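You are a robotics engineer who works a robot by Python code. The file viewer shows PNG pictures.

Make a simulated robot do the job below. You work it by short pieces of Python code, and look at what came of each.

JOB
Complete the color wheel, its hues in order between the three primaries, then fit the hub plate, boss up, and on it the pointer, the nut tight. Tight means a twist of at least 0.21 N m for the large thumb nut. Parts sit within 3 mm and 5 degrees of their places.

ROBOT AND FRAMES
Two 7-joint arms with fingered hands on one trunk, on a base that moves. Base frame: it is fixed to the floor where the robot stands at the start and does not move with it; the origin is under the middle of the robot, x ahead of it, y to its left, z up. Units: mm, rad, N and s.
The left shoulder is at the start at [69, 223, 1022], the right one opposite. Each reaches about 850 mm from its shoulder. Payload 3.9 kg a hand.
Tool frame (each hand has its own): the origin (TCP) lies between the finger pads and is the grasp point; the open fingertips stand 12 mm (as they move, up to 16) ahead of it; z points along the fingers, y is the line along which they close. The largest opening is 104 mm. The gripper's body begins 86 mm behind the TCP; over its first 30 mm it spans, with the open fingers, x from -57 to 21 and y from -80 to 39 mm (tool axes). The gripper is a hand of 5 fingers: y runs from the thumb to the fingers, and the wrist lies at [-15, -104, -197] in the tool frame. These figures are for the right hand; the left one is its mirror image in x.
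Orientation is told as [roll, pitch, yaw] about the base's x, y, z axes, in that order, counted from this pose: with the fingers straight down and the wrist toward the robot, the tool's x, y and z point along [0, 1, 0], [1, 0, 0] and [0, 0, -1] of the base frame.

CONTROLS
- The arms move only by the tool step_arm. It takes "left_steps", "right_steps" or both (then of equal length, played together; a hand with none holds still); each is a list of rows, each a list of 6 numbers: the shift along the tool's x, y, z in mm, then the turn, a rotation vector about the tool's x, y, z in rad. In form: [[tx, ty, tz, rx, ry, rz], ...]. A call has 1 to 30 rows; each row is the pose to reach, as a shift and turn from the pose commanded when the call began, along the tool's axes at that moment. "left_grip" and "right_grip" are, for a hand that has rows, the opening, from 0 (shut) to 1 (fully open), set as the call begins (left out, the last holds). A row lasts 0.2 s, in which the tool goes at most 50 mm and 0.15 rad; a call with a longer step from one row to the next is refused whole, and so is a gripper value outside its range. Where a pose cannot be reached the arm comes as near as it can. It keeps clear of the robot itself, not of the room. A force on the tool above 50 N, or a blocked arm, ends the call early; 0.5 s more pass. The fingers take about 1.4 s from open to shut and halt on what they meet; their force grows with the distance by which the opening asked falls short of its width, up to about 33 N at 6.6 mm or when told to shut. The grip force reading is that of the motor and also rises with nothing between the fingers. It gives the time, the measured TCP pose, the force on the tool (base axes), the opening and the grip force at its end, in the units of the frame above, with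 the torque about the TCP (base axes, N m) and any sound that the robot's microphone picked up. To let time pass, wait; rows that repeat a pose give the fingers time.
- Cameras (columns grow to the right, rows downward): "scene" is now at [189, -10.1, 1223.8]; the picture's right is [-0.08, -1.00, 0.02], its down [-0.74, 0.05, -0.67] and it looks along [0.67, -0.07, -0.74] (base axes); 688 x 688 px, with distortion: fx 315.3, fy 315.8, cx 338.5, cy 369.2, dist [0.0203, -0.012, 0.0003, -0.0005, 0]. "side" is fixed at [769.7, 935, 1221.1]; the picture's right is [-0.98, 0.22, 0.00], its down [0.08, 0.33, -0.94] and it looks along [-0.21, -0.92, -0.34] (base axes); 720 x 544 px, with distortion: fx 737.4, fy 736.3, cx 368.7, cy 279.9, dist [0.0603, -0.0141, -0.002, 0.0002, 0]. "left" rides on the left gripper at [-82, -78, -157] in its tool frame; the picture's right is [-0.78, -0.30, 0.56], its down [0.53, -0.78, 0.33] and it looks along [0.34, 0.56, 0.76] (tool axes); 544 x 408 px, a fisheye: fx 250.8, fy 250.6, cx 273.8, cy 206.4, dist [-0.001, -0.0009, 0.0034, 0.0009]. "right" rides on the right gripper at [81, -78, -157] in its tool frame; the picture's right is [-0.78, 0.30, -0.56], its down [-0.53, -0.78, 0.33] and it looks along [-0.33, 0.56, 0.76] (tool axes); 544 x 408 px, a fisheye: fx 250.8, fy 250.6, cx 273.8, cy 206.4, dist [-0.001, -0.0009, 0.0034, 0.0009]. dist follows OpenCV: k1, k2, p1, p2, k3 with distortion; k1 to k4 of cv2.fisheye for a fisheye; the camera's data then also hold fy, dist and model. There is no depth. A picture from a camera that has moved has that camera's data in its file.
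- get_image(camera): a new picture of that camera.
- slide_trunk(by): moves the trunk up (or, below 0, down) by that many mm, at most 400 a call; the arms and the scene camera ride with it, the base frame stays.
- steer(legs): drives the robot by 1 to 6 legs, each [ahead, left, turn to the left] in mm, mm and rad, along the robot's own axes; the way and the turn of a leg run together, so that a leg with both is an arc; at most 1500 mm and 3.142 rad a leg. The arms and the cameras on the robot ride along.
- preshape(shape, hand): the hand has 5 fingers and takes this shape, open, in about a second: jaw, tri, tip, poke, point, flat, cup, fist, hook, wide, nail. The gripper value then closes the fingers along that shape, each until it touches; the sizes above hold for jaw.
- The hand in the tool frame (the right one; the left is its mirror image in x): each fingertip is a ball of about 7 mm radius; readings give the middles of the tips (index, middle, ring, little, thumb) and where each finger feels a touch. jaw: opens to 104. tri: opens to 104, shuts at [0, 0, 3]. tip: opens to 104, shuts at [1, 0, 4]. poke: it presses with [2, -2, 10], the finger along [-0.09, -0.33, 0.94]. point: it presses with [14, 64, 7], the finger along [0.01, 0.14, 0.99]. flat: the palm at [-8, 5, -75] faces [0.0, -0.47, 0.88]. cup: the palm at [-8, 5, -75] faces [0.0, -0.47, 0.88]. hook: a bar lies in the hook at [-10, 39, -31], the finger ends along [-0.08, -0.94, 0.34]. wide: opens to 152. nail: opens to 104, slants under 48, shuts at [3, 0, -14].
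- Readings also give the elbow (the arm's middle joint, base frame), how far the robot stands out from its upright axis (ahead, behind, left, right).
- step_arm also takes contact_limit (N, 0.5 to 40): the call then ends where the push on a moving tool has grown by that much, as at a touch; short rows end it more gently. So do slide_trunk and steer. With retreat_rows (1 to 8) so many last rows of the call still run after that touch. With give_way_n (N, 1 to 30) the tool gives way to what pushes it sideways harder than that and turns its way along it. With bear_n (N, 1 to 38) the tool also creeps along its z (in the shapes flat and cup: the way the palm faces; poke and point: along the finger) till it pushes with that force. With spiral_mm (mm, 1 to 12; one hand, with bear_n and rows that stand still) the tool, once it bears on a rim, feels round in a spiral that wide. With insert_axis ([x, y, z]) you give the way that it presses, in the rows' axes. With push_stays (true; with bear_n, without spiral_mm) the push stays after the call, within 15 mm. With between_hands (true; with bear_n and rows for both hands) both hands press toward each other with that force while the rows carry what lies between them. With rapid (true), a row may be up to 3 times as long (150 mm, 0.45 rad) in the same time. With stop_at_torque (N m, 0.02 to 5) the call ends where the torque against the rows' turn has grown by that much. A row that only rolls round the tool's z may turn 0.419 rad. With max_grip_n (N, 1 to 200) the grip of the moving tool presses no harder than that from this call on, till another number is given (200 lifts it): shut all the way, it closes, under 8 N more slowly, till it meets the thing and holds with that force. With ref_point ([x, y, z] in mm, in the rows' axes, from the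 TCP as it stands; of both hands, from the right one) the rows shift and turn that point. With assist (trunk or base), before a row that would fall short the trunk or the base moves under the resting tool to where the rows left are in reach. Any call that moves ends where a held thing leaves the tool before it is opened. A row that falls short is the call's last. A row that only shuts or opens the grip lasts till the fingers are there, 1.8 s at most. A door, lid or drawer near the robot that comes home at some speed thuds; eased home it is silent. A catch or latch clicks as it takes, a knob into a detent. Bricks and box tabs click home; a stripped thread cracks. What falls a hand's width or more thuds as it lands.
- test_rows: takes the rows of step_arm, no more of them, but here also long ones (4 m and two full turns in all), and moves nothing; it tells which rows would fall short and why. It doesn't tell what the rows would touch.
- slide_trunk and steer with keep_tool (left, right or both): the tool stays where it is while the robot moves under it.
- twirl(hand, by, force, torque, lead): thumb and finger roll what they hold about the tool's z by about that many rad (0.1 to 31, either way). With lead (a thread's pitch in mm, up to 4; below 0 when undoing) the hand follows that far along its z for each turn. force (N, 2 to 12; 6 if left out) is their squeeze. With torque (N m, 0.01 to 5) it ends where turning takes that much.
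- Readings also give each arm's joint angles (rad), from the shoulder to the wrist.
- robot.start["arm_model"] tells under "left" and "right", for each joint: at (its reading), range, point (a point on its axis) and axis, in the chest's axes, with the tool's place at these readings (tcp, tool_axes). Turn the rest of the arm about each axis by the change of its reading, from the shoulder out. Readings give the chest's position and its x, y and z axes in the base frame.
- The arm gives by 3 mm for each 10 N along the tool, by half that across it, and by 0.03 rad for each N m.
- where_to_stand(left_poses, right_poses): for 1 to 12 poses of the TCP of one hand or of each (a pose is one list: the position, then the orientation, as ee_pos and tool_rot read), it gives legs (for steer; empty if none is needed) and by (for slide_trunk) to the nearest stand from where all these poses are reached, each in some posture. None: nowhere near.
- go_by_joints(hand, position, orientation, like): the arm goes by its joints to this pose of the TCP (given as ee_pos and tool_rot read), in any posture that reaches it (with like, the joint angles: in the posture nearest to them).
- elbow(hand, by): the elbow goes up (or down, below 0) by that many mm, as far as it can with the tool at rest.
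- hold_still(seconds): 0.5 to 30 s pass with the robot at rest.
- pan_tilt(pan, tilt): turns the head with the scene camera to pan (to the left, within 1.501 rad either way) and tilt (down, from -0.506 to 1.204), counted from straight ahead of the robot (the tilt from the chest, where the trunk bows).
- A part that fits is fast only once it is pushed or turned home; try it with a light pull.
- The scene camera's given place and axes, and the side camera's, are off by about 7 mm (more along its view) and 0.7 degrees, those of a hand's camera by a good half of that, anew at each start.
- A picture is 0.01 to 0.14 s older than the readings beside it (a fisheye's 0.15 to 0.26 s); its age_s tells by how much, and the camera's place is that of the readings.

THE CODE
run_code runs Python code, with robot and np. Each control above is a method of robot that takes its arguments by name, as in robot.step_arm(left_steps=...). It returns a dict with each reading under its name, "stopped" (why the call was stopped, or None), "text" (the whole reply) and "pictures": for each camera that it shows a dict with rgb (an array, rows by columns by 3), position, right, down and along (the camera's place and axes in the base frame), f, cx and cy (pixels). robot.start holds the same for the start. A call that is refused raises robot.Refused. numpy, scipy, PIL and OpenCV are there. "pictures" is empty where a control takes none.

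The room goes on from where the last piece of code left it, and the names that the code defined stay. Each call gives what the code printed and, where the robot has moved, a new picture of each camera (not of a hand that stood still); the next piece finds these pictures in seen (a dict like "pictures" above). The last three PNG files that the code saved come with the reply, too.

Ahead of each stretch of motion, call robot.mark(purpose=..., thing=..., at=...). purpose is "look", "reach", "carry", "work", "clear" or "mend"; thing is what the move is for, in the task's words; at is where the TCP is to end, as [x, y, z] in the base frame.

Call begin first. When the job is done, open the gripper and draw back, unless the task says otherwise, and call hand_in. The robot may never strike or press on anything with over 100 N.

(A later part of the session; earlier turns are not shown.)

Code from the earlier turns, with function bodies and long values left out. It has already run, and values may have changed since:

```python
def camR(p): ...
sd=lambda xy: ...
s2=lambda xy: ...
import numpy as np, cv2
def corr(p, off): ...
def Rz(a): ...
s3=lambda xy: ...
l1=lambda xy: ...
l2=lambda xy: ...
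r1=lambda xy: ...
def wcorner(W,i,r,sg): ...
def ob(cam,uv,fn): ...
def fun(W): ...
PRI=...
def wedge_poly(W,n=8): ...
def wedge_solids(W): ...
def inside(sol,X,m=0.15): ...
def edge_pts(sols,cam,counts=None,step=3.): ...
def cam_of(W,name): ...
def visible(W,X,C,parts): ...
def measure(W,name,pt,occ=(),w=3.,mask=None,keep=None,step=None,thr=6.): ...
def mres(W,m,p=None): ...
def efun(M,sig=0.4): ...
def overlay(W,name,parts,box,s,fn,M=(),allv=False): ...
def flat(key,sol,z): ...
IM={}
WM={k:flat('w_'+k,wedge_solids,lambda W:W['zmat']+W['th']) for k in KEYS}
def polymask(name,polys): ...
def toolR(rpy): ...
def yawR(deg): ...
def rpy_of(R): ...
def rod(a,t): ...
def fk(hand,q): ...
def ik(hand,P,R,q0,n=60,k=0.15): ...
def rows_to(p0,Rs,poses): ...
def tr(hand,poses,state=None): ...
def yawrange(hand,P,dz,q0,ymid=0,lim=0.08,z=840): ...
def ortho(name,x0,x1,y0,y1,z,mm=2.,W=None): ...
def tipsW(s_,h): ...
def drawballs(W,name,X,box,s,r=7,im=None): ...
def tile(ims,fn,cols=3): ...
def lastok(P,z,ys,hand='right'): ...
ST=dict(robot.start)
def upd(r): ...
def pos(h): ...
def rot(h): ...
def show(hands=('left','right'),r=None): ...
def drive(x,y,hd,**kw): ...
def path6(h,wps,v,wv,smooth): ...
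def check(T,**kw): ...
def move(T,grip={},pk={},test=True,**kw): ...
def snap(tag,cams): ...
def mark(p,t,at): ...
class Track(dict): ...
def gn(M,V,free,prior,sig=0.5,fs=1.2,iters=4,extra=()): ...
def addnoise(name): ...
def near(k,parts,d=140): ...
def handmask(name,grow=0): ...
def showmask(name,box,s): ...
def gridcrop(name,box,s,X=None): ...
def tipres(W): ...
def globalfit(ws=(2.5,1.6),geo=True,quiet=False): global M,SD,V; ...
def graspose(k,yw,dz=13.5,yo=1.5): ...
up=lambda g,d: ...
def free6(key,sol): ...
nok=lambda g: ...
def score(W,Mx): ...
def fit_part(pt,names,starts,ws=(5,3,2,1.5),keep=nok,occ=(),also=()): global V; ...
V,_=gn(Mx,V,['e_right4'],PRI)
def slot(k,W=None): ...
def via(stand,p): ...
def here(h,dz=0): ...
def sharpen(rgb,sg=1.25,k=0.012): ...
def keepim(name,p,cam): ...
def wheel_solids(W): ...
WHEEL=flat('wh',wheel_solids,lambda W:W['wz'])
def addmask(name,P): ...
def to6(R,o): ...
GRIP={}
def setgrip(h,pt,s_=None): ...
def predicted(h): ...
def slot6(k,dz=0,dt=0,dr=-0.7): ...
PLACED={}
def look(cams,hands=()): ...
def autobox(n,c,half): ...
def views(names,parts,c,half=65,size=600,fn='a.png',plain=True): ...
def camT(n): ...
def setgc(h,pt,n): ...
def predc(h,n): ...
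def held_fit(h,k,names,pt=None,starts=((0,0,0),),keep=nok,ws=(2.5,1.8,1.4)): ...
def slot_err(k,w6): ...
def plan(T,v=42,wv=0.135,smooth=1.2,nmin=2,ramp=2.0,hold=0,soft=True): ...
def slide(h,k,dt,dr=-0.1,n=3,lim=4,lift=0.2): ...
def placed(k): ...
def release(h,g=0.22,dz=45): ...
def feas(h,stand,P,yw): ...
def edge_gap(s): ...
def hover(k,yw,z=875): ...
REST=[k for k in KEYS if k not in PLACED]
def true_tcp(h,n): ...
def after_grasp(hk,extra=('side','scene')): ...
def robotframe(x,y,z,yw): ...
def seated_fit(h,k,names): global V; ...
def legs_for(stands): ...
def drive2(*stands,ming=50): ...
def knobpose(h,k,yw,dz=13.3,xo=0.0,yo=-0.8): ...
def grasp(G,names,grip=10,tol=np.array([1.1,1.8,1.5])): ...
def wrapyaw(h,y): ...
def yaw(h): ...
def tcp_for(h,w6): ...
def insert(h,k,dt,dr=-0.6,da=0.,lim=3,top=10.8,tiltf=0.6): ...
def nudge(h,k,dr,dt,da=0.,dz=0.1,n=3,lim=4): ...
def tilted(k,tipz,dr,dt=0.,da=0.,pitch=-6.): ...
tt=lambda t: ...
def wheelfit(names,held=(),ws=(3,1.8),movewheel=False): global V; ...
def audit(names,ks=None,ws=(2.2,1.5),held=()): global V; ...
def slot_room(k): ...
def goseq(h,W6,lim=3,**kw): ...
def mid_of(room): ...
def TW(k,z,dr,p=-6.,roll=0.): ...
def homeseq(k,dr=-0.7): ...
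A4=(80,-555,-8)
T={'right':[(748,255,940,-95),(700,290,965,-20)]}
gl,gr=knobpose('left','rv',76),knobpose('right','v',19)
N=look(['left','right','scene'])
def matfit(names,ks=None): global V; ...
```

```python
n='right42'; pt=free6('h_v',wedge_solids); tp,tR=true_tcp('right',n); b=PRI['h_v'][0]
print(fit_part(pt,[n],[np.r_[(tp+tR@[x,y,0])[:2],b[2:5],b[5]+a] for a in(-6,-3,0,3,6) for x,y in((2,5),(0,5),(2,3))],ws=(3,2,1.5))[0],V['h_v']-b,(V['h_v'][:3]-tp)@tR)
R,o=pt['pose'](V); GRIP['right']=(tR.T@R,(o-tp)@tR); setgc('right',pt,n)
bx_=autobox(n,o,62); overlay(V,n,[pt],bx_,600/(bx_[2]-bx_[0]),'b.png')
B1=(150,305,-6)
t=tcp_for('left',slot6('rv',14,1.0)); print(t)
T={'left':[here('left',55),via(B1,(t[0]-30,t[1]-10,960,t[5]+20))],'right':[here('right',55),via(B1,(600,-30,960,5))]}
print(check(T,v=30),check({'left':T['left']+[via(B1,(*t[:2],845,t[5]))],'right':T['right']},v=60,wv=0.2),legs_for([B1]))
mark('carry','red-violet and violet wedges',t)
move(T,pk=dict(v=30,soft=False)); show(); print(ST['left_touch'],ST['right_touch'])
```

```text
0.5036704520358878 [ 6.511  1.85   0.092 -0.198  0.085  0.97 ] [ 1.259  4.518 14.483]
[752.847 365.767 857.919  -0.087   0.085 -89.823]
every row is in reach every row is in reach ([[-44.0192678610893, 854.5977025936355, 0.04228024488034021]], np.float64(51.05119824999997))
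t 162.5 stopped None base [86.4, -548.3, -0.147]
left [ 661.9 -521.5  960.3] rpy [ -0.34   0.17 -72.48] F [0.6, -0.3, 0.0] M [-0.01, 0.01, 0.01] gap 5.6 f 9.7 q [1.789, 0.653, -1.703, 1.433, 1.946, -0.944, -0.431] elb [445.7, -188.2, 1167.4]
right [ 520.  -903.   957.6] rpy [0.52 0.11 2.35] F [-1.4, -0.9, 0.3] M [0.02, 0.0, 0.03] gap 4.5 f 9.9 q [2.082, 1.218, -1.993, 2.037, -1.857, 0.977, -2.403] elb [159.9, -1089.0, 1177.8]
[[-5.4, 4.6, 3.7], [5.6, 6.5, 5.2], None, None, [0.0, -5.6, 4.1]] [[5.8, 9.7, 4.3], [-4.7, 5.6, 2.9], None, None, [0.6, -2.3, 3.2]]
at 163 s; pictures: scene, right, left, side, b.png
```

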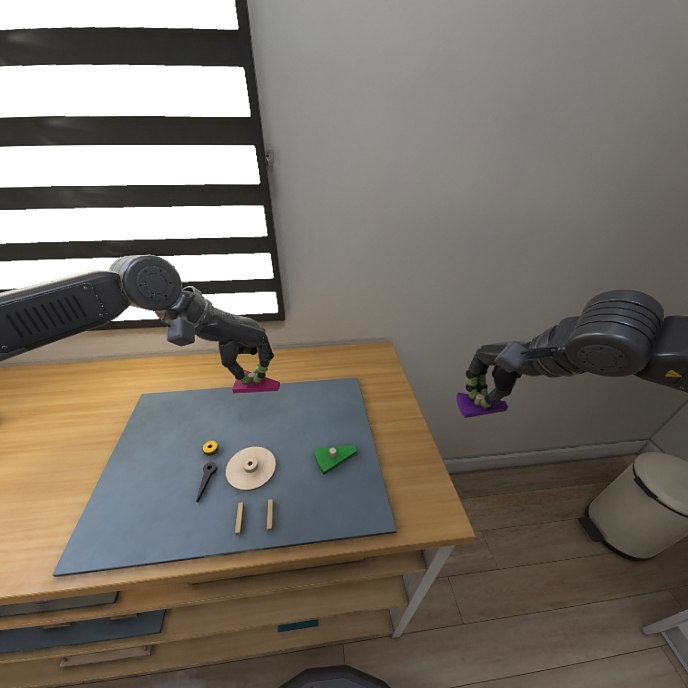

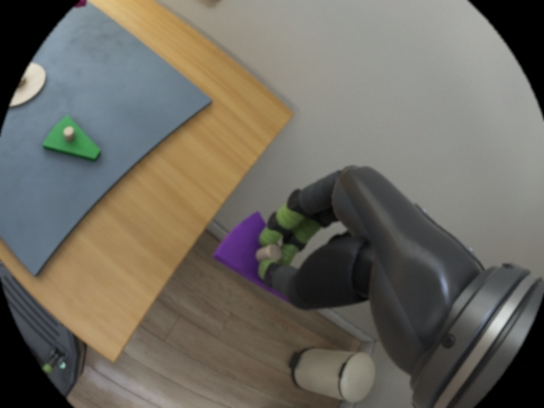

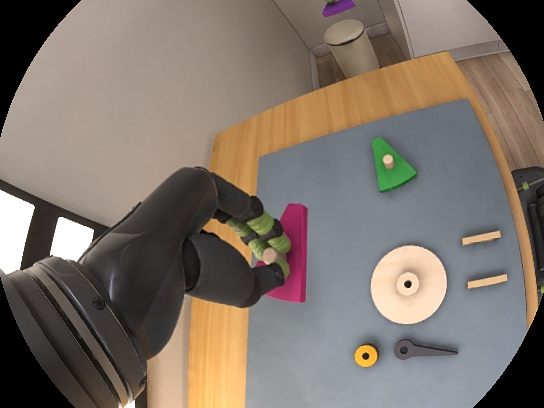

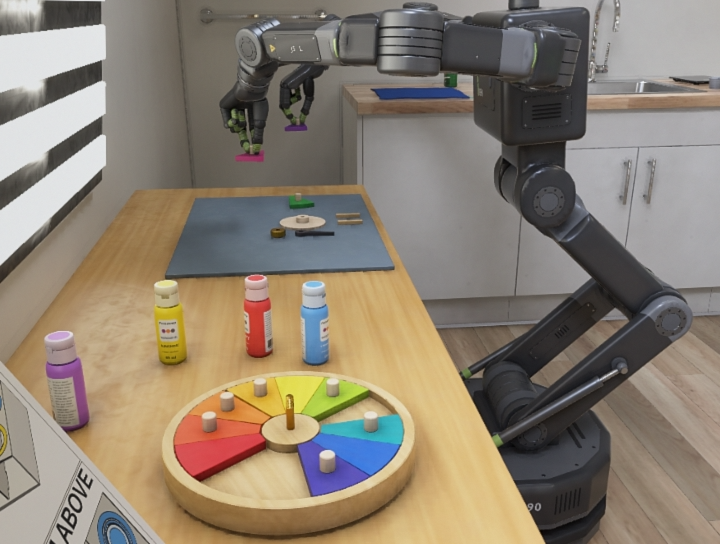

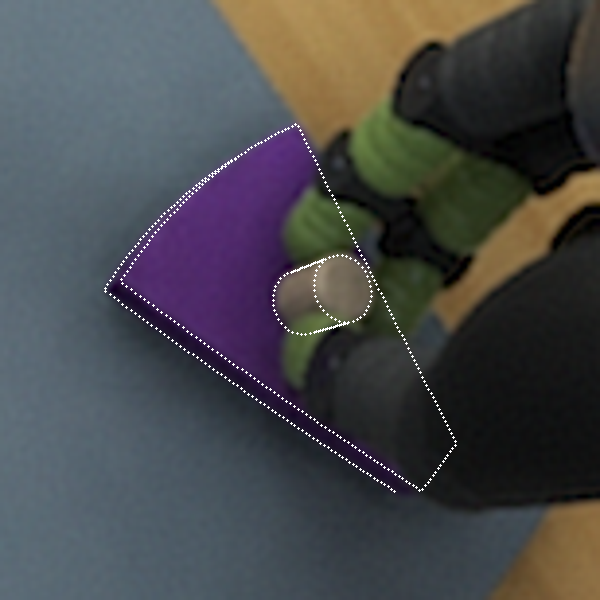

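```python
NM=look(['left','scene']); matfit(NM,['g']); print(NM)
drive2(B1); show(); print(ST['left_touch'],ST['right_touch'],edge_gap(ST['robot x, y, heading']))
move({'left':[np.r_[t[:2],t[2]+30,t[3:]],t]},pk=dict(v=30)); show(['left'])
N=look(['left','side','scene']); pt=held_fit('left','rv',N,starts=((0,0,0),(0,0,2),(0,0,-2))); views(N,[pt,WHEEL]+list(PLACED.values()),V['h_rv'][:3])
```

```text
left43 [ 0.67  -0.499 -0.63   0.089  0.209 -0.052] {'w_g': 0.9}
scene43 [-0.094  0.075 -0.023 -0.013 -0.036 -0.006] {'w_g': 0.83}
['left43', 'scene43']
legs [[-44.02, 854.6, 0.04]] least gap 51
t 167.2 stopped None base [147.3, 288.9, -0.109]
left [720.7 337.8 960.3] rpy [ -0.4    0.34 -69.96] F [-0.1, -0.2, 0.6] M [0.01, 0.01, 0.03] gap 5.3 f 10.1 q [1.789, 0.654, -1.703, 1.435, 1.946, -0.944, -0.431] elb [491.7, 663.1, 1166.7]
right [597.  -51.9 959. ] rpy [0.52 0.11 4.64] F [-0.1, 0.0, 0.3] M [0.0, 0.0, 0.03] gap 5.8 f 10.5 q [2.082, 1.218, -1.993, 2.037, -1.857, 0.977, -2.403] elb [245.8, -248.7, 1177.8]
[[-5.1, 5.2, 3.3], [4.8, 7.1, 5.1], None, None, [-0.4, -6.6, 4.6]] [[6.9, 10.0, 4.1], [-4.0, 6.1, 2.6], None, None, [1.1, -2.4, 3.1]] 69.60134525000001
t 169.0 stopped None base [147.3, 288.9, -0.109]
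left [754.9 365.2 858.1] rpy [  0.34   0.11 -89.78] F [-1.0, -1.3, -0.1] M [-0.04, -0.01, 0.01] gap 5.2 f 9.6 q [1.52, 0.52, -1.587, 1.009, 2.101, -1.115, -1.143] elb [507.5, 619.3, 1097.5]
wheel [700.58 305.78  17.16] e [-1.697 -1.309  0.813  0.111  0.159 -0.222] score {'left44': np.float64(0.53), 'side44': np.float64(0.55), 'scene44': np.float64(0.56)}
pred [755.642 363.167 846.273  -0.045  -0.076  47.956] fit [756.362 363.575 845.987  -0.405  -2.134  54.112] sd [0.068 0.096 0.096 0.227 0.149 0.145]
{'dr': 1.86, 'dt': -1.6, 'dz': 14.23, 'da': 6.95, 'roll': -0.4, 'pitch': -2.13}
at 169 s; pictures: scene, right, left, side, a.png
```

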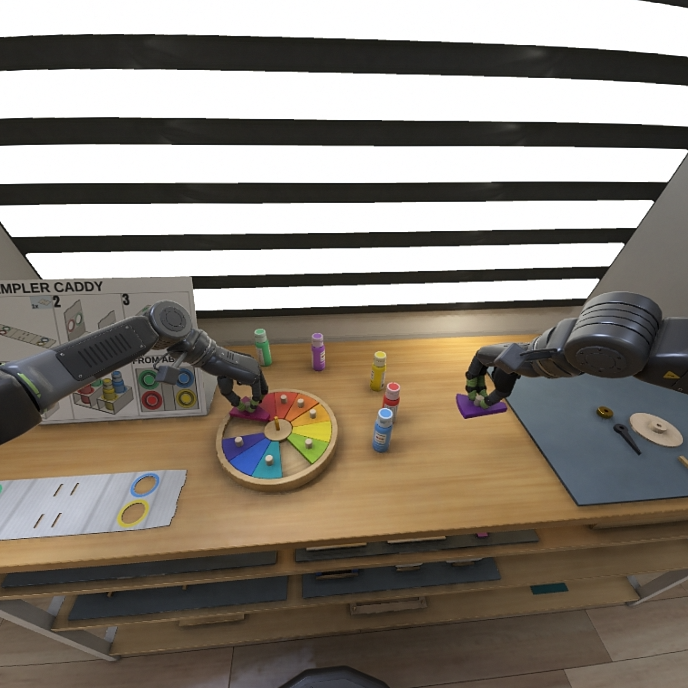

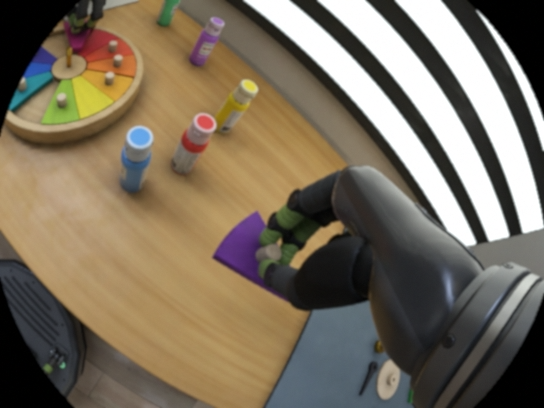

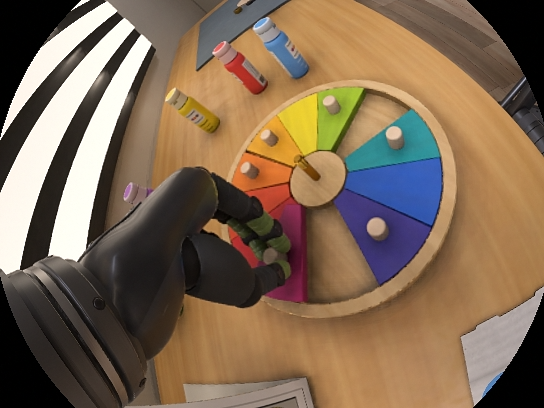

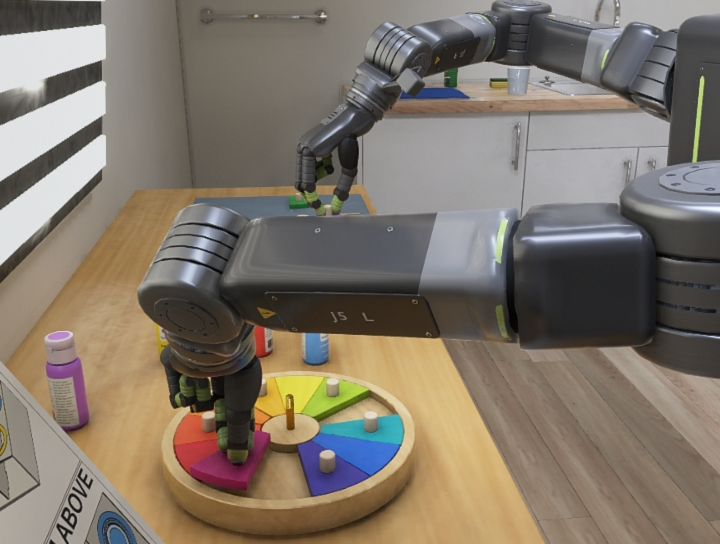

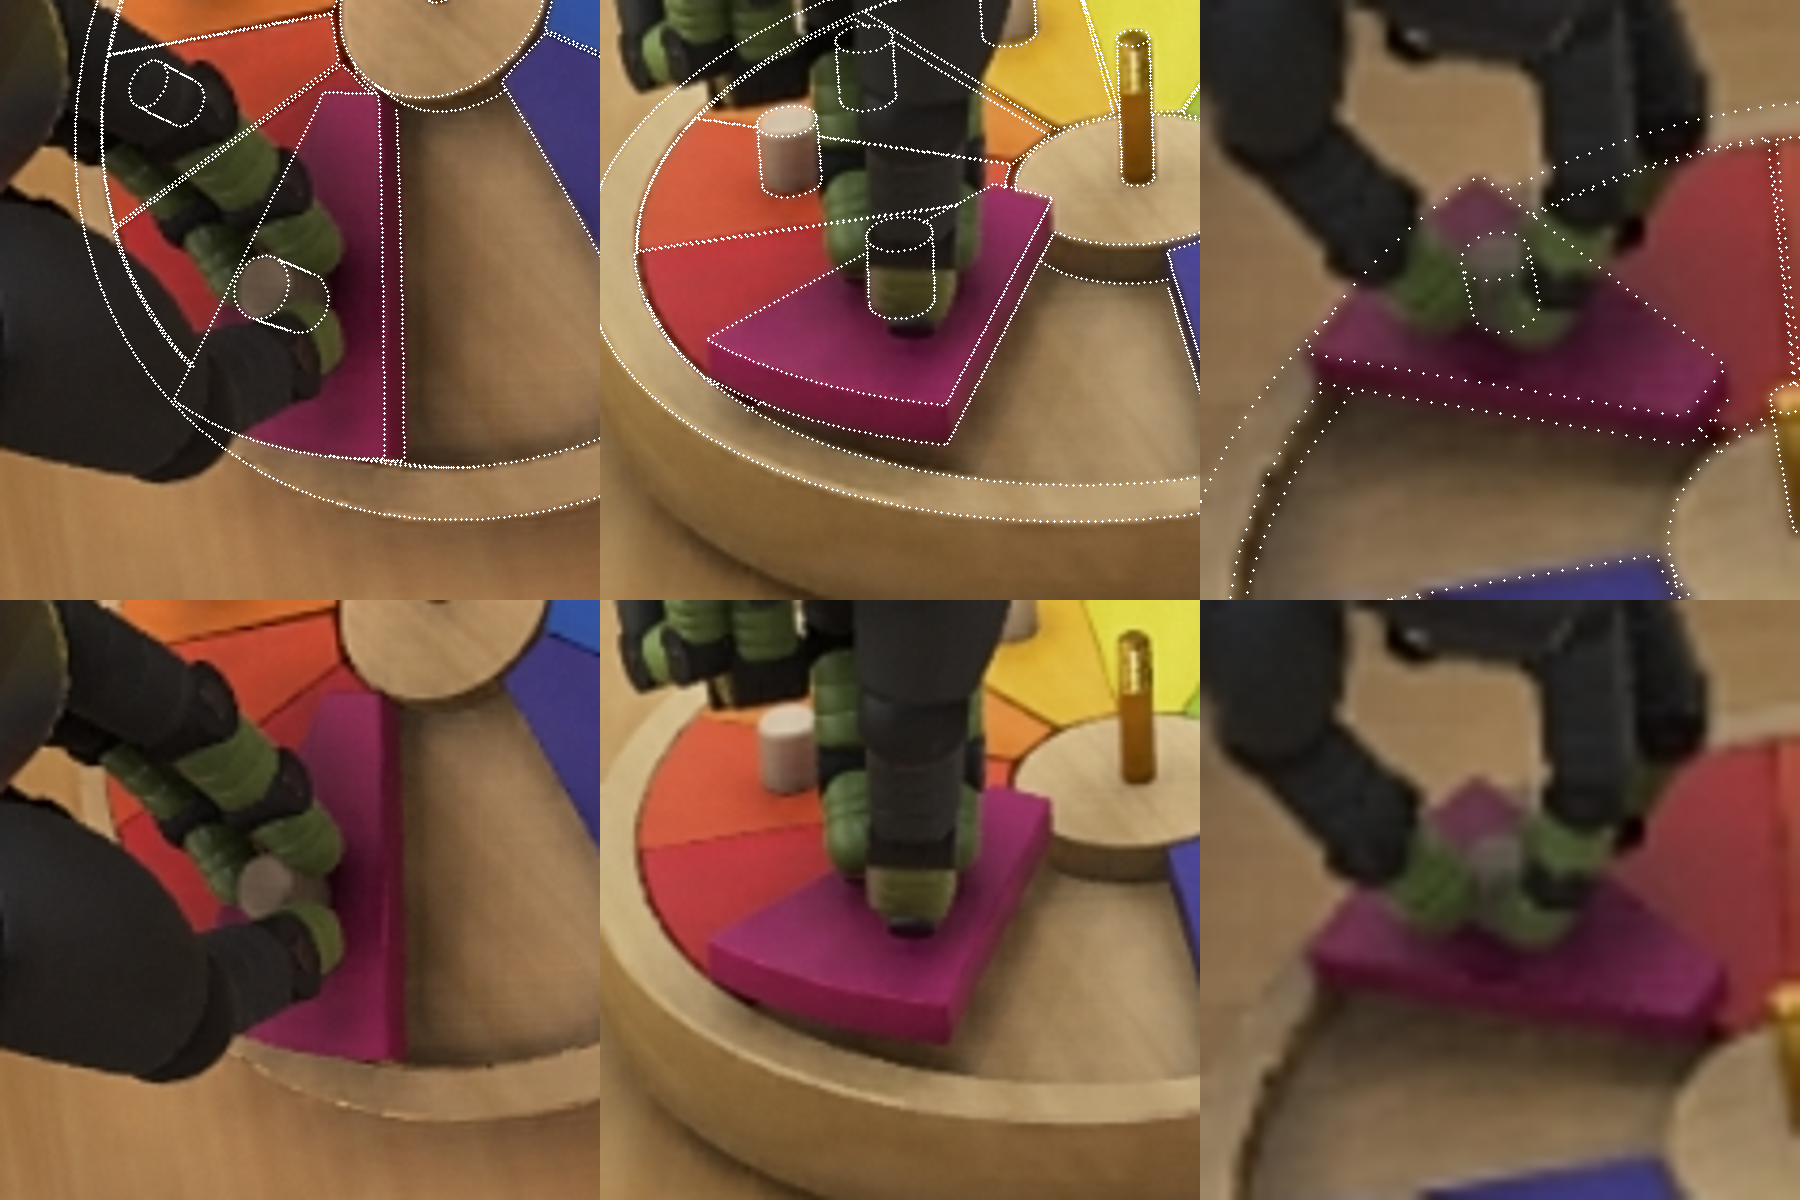

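```python
pt=held_fit('left','rv',N)
s=slot6('rv',11.8,0.8,-0.6); s[5]=slot6('rv')[5]+0.2; s[3:5]=V['h_rv'][3:5]*0.2
move({'left':[tcp_for('left',s)]},pk=dict(v=3,wv=0.06)); show(['left'])
N=look(['left','side','scene']); pt=held_fit('left','rv',N); views(N,[pt,WHEEL]+list(PLACED.values()),V['h_rv'][:3],plain=False)
```

```text
wheel [700.58 305.78  17.16] e [-1.676 -1.298  1.076  0.141  0.148 -0.24 ] score {'left44': np.float64(0.53), 'side44': np.float64(0.56), 'scene44': np.float64(0.56)}
pred [756.413 363.34  845.803  -0.418  -2.1    54.113] fit [756.392 363.384 845.846  -0.412  -2.167  54.219] sd [0.067 0.096 0.096 0.226 0.149 0.144]
{'dr': 1.74, 'dt': -1.76, 'dz': 14.08, 'da': 7.06, 'roll': -0.41, 'pitch': -2.17}
t 170.5 stopped None base [147.3, 288.9, -0.109]
left [750.3 364.  854.4] rpy [ -1.03  -1.2  -96.72] F [0.0, -0.5, 0.6] M [-0.03, 0.02, 0.01] gap 3.6 f 10.4 q [1.496, 0.476, -1.546, 0.904, 2.145, -1.237, -1.299] elb [508.5, 609.3, 1086.8]
wheel [700.58 305.78  17.16] e [-2.097 -0.327  0.686 -0.022  0.133 -0.213] score {'left45': np.float64(0.42), 'side45': np.float64(0.55), 'scene45': np.float64(0.52)}
pred [752.296 364.791 843.033  -0.064  -0.333  47.3  ] fit [751.8   364.212 842.388  -2.121   0.805  44.318] sd [0.077 0.129 0.133 0.246 0.23  0.175]
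{'dr': -0.78, 'dt': 2.17, 'dz': 10.63, 'da': -2.84, 'roll': -2.12, 'pitch': 0.81}
at 171 s; pictures: scene, left, side, a.png
```

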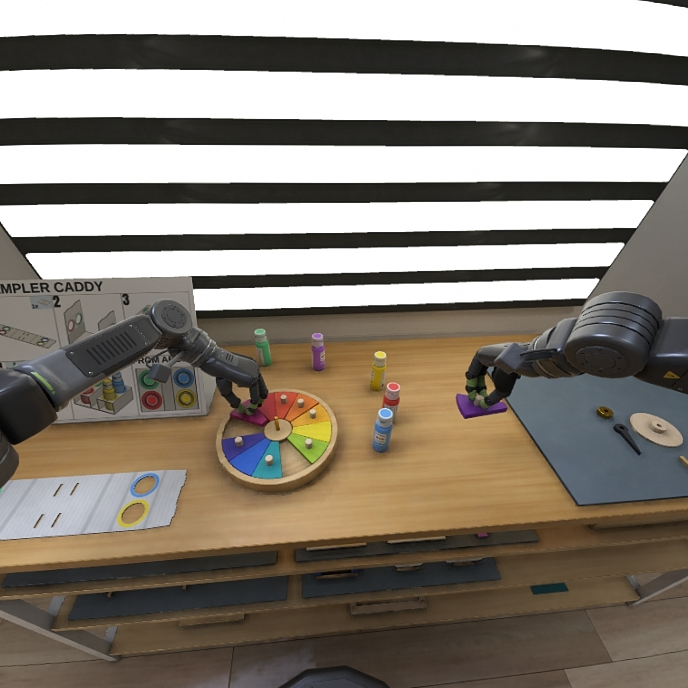

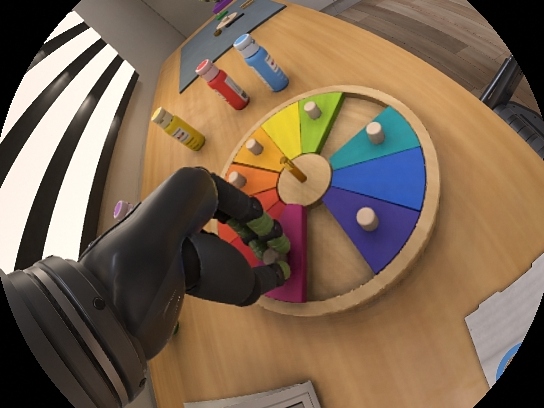

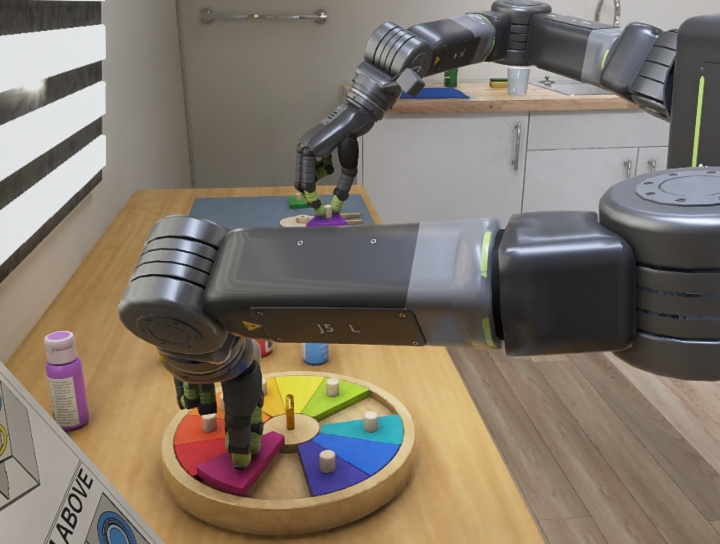

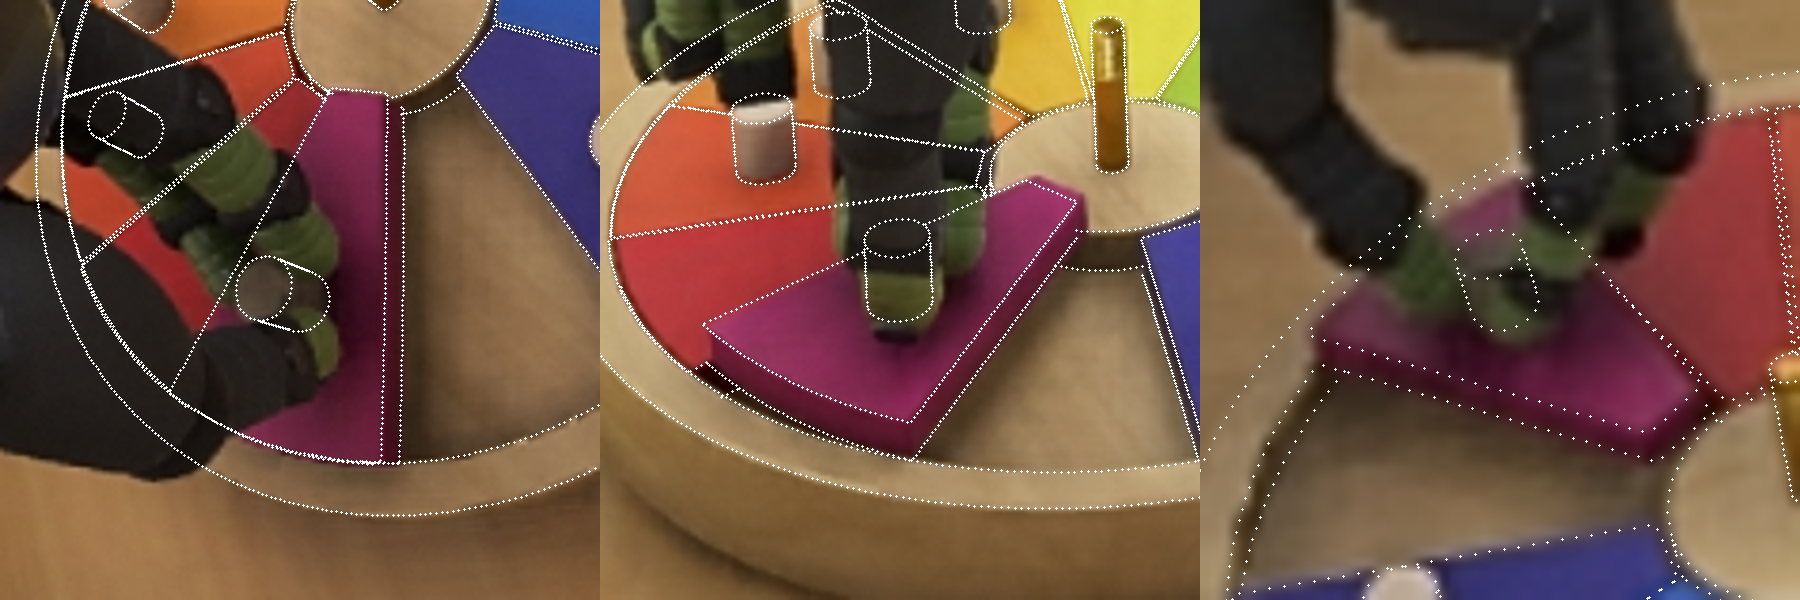

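```python
b=V['h_rv'].copy(); occ=[WHEEL]+list(PLACED.values())
PRI['h_rv']=(np.r_[b[:3],0,0,b[5]],np.array([3,3,1.5,1,1,5]))
st_=[b+[x,y,0,0,0,a] for x,y in((0,0),(-2,0),(-2,-2),(0,-2)) for a in(-1.5,0,2)]
for names in(N[:1],N[1:],N):
    r=fit_part(pt,names,st_,ws=(3,2,1.4),occ=occ); print(names,round(r[0],2),r[1],slot_err('rv',V['h_rv']))
    if len(names)==2: w2=V['h_rv'].copy()
V['h_rv']=w2; views(N,[pt,WHEEL]+list(PLACED.values()),V['h_rv'][:3],plain=True)
```

```text
['left45'] 0.63 [0.234 0.218 0.564 0.568 0.646 0.363] {'dr': 0.29, 'dt': 3.47, 'dz': 12.77, 'da': -1.7, 'roll': 0.02, 'pitch': 1.19}
['side45', 'scene45'] 0.68 [0.077 0.246 0.177 0.237 0.169 0.186] {'dr': -1.58, 'dt': 2.33, 'dz': 10.68, 'da': -5.0, 'roll': -0.57, 'pitch': 2.65}
['left45', 'side45', 'scene45'] 0.51 [0.07  0.138 0.118 0.232 0.18  0.17 ] {'dr': -0.93, 'dt': 2.75, 'dz': 11.15, 'da': -4.3, 'roll': -1.05, 'pitch': 2.29}
at 171 s; pictures: a.png
```

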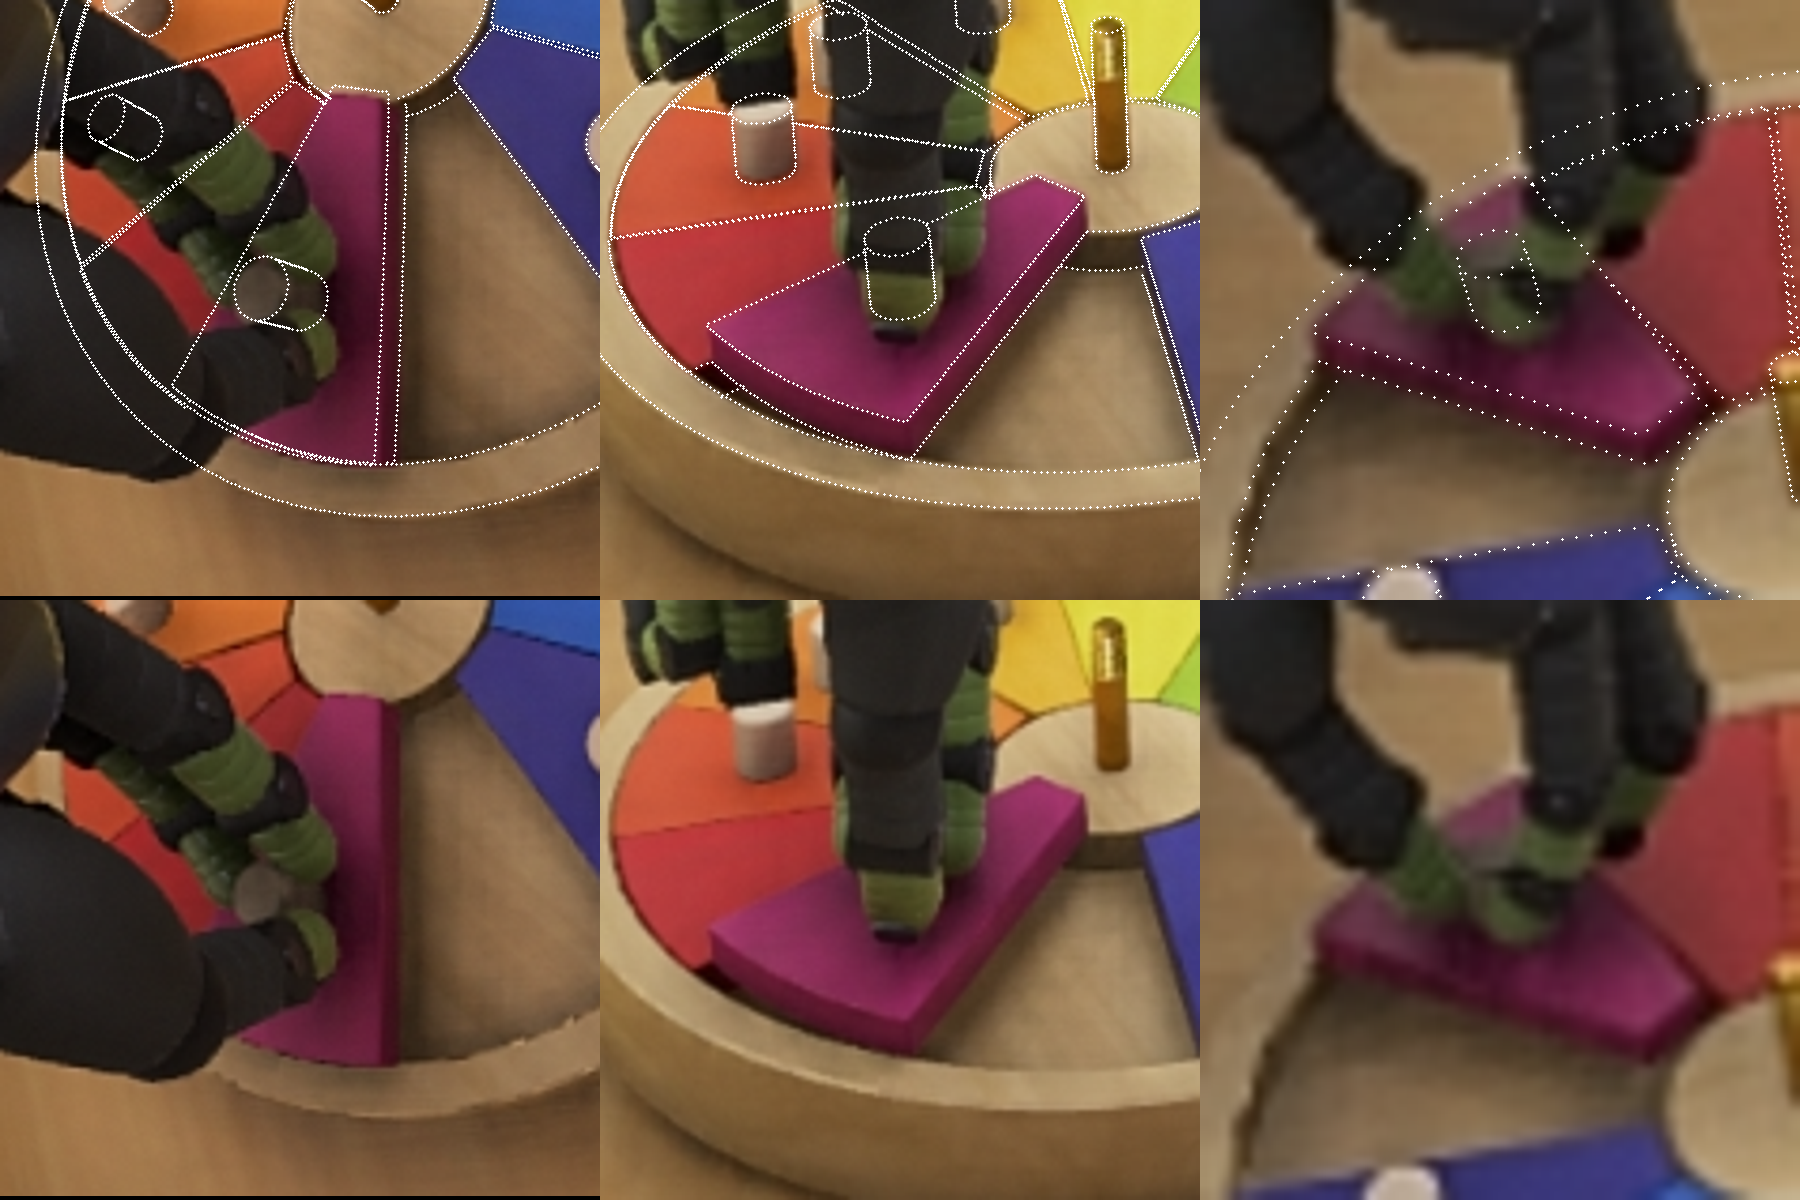

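```python
s=slot6('rv',0,0,0); V['h_rv']=np.r_[s[:3]+Rz(np.radians(s[5]))@[-1.2,2.4,10.9],-0.5,2.0,s[5]-4.2]; setgrip('left',pt)
s=slot6('rv',12,0.9,-0.6); s[5]=slot6('rv')[5]; s[3:5]=0
move({'left':[tcp_for('left',s)]},pk=dict(v=3,wv=0.05,hold=1)); show(['left']); print(ST['left_fingertips'],ST['left_touch'])
N=look(['left','side','scene']); pt=held_fit('left','rv',N,starts=((0,0,0),(0,0,2),(0,0,-2),(0,0,-4))); views(N,[pt,WHEEL]+list(PLACED.values()),V['h_rv'][:3],plain=False)
```

```text
t 171.8 stopped None base [147.3, 288.9, -0.109]
left [752.4 365.5 856.7] rpy [ -0.23   0.52 -92.65] F [-0.6, -0.5, -0.3] M [-0.01, -0.04, 0.0] gap 5.0 f 10.5 q [1.513, 0.504, -1.567, 0.976, 2.101, -1.168, -1.194] elb [509.0, 618.7, 1093.5]
[[-8.5, 6.4, 4.0], [9.0, 10.0, 2.8], [24.8, -3.4, -65.8], [37.0, -4.6, -70.6], [0.4, -11.1, 2.9]] [[-5.1, 4.1, 4.3], [5.0, 6.4, 4.5], None, None, [0.7, -7.2, 4.4]]
wheel [700.58 305.78  17.16] e [-1.861 -0.797  1.015  0.074  0.216 -0.179] score {'left46': np.float64(0.56), 'side46': np.float64(0.68), 'scene46': np.float64(0.62)}
pred [753.624 364.177 844.697  -1.735  -1.066  48.338] fit [753.873 364.799 845.493   0.814  -0.277  46.357] sd [0.064 0.104 0.096 0.213 0.15  0.139]
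{'dr': 1.06, 'dt': 1.05, 'dz': 13.73, 'da': -0.8, 'roll': 0.81, 'pitch': -0.28}
at 172 s; pictures: scene, left, side, a.png
```

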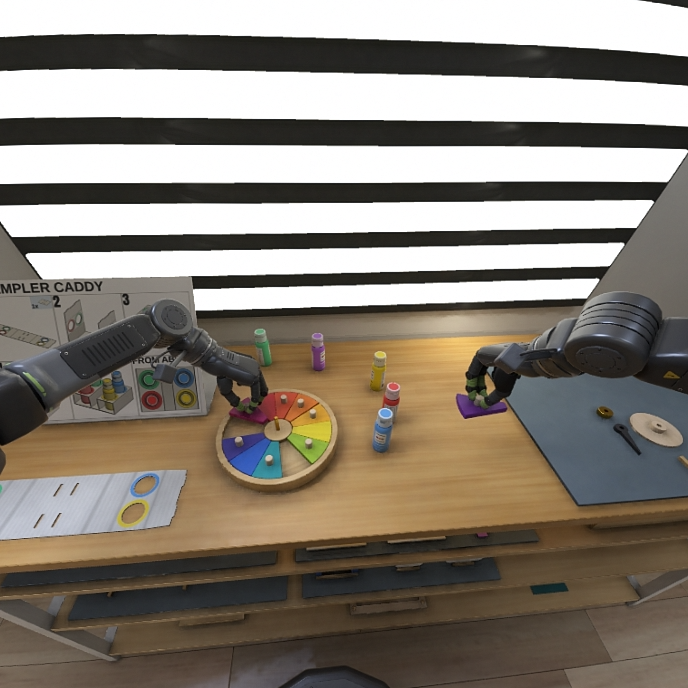

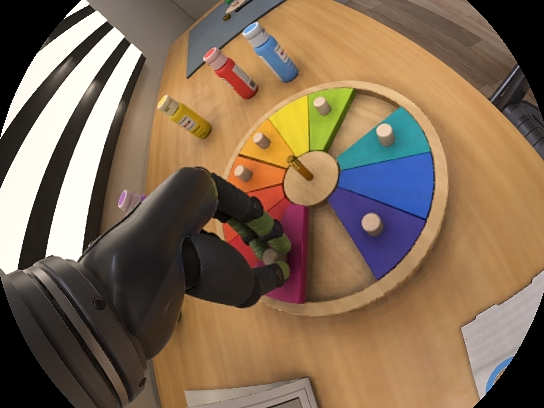

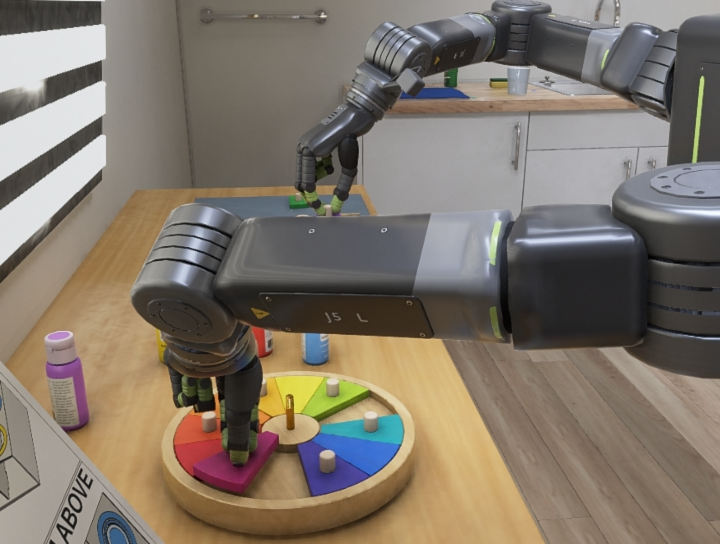

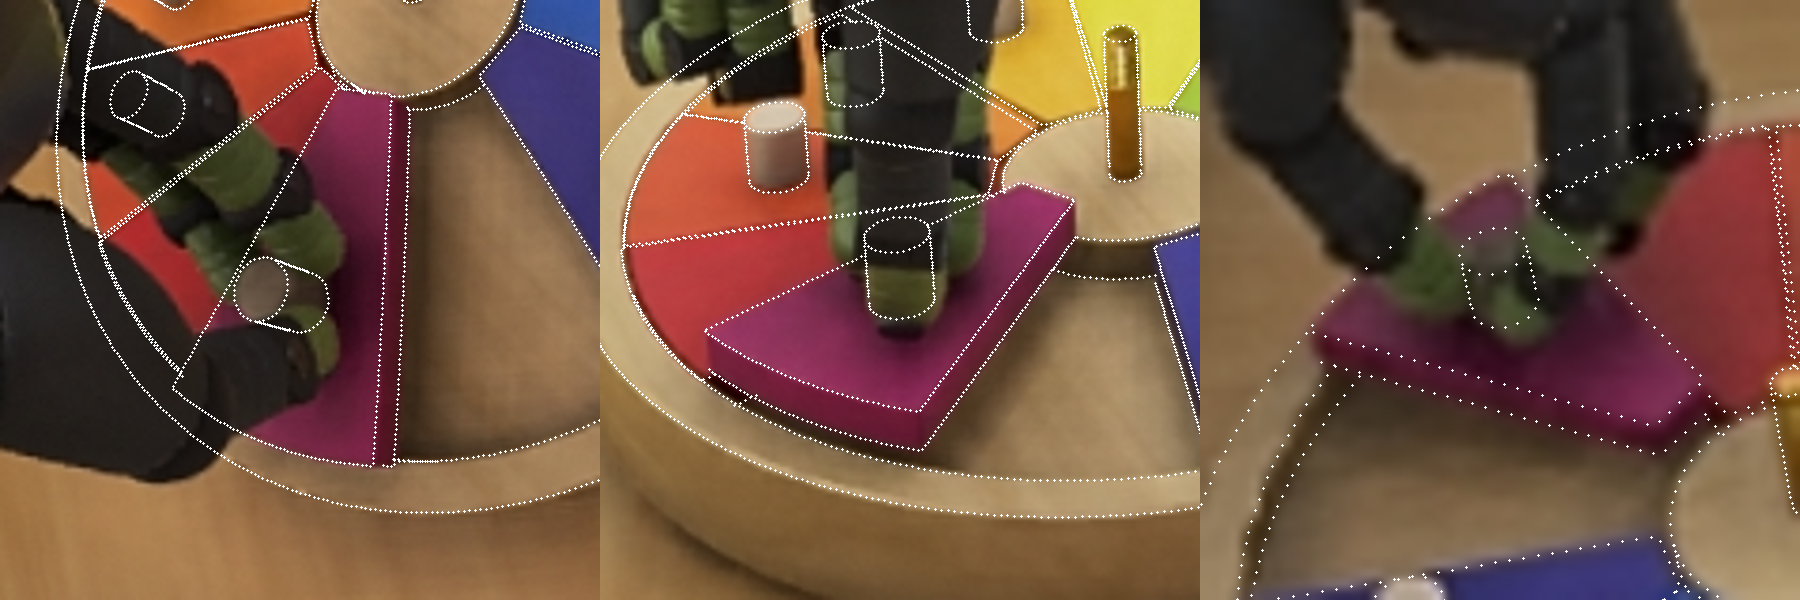

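```python
insert('left','rv',1.2,dr=-0.5,da=0.3,top=11.5)
N=look(['left','side','scene']); pt=held_fit('left','rv',N,starts=((0,0,0),(0,0,2),(0,0,-2))); views(N,[pt,WHEEL]+list(PLACED.values()),V['h_rv'][:3])
```

```text
t 173.8 stopped stopped in row 6 (left hand): the force on the tool changed by as much as was asked; the commanded pose now lies on the row's line, as far along as the tool got base [147.3, 288.9, -0.109]
left [751.3 365.2 843.9] rpy [  0.06   0.06 -91.5 ] F [0.4, -0.1, 0.1] M [0.03, 0.03, 0.01] gap 5.0 f 10.7 q [1.485, 0.51, -1.56, 0.991, 2.086, -1.131, -1.182] elb [508.5, 617.7, 1086.0]
wheel [700.58 305.78  17.16] e [-1.494 -0.856  0.439  0.047  0.226 -0.241] score {'left47': np.float64(0.76), 'side47': np.float64(0.78), 'scene47': np.float64(0.74)}
pred [752.654 363.429 832.168   0.508  -0.124  47.571] fit [752.623 365.195 833.347  -0.498   1.687  47.411] sd [0.06  0.117 0.122 0.212 0.17  0.129]
{'dr': 0.5, 'dt': 2.24, 'dz': 1.59, 'da': 0.25, 'roll': -0.5, 'pitch': 1.69}
at 174 s; pictures: scene, left, side, a.png
```

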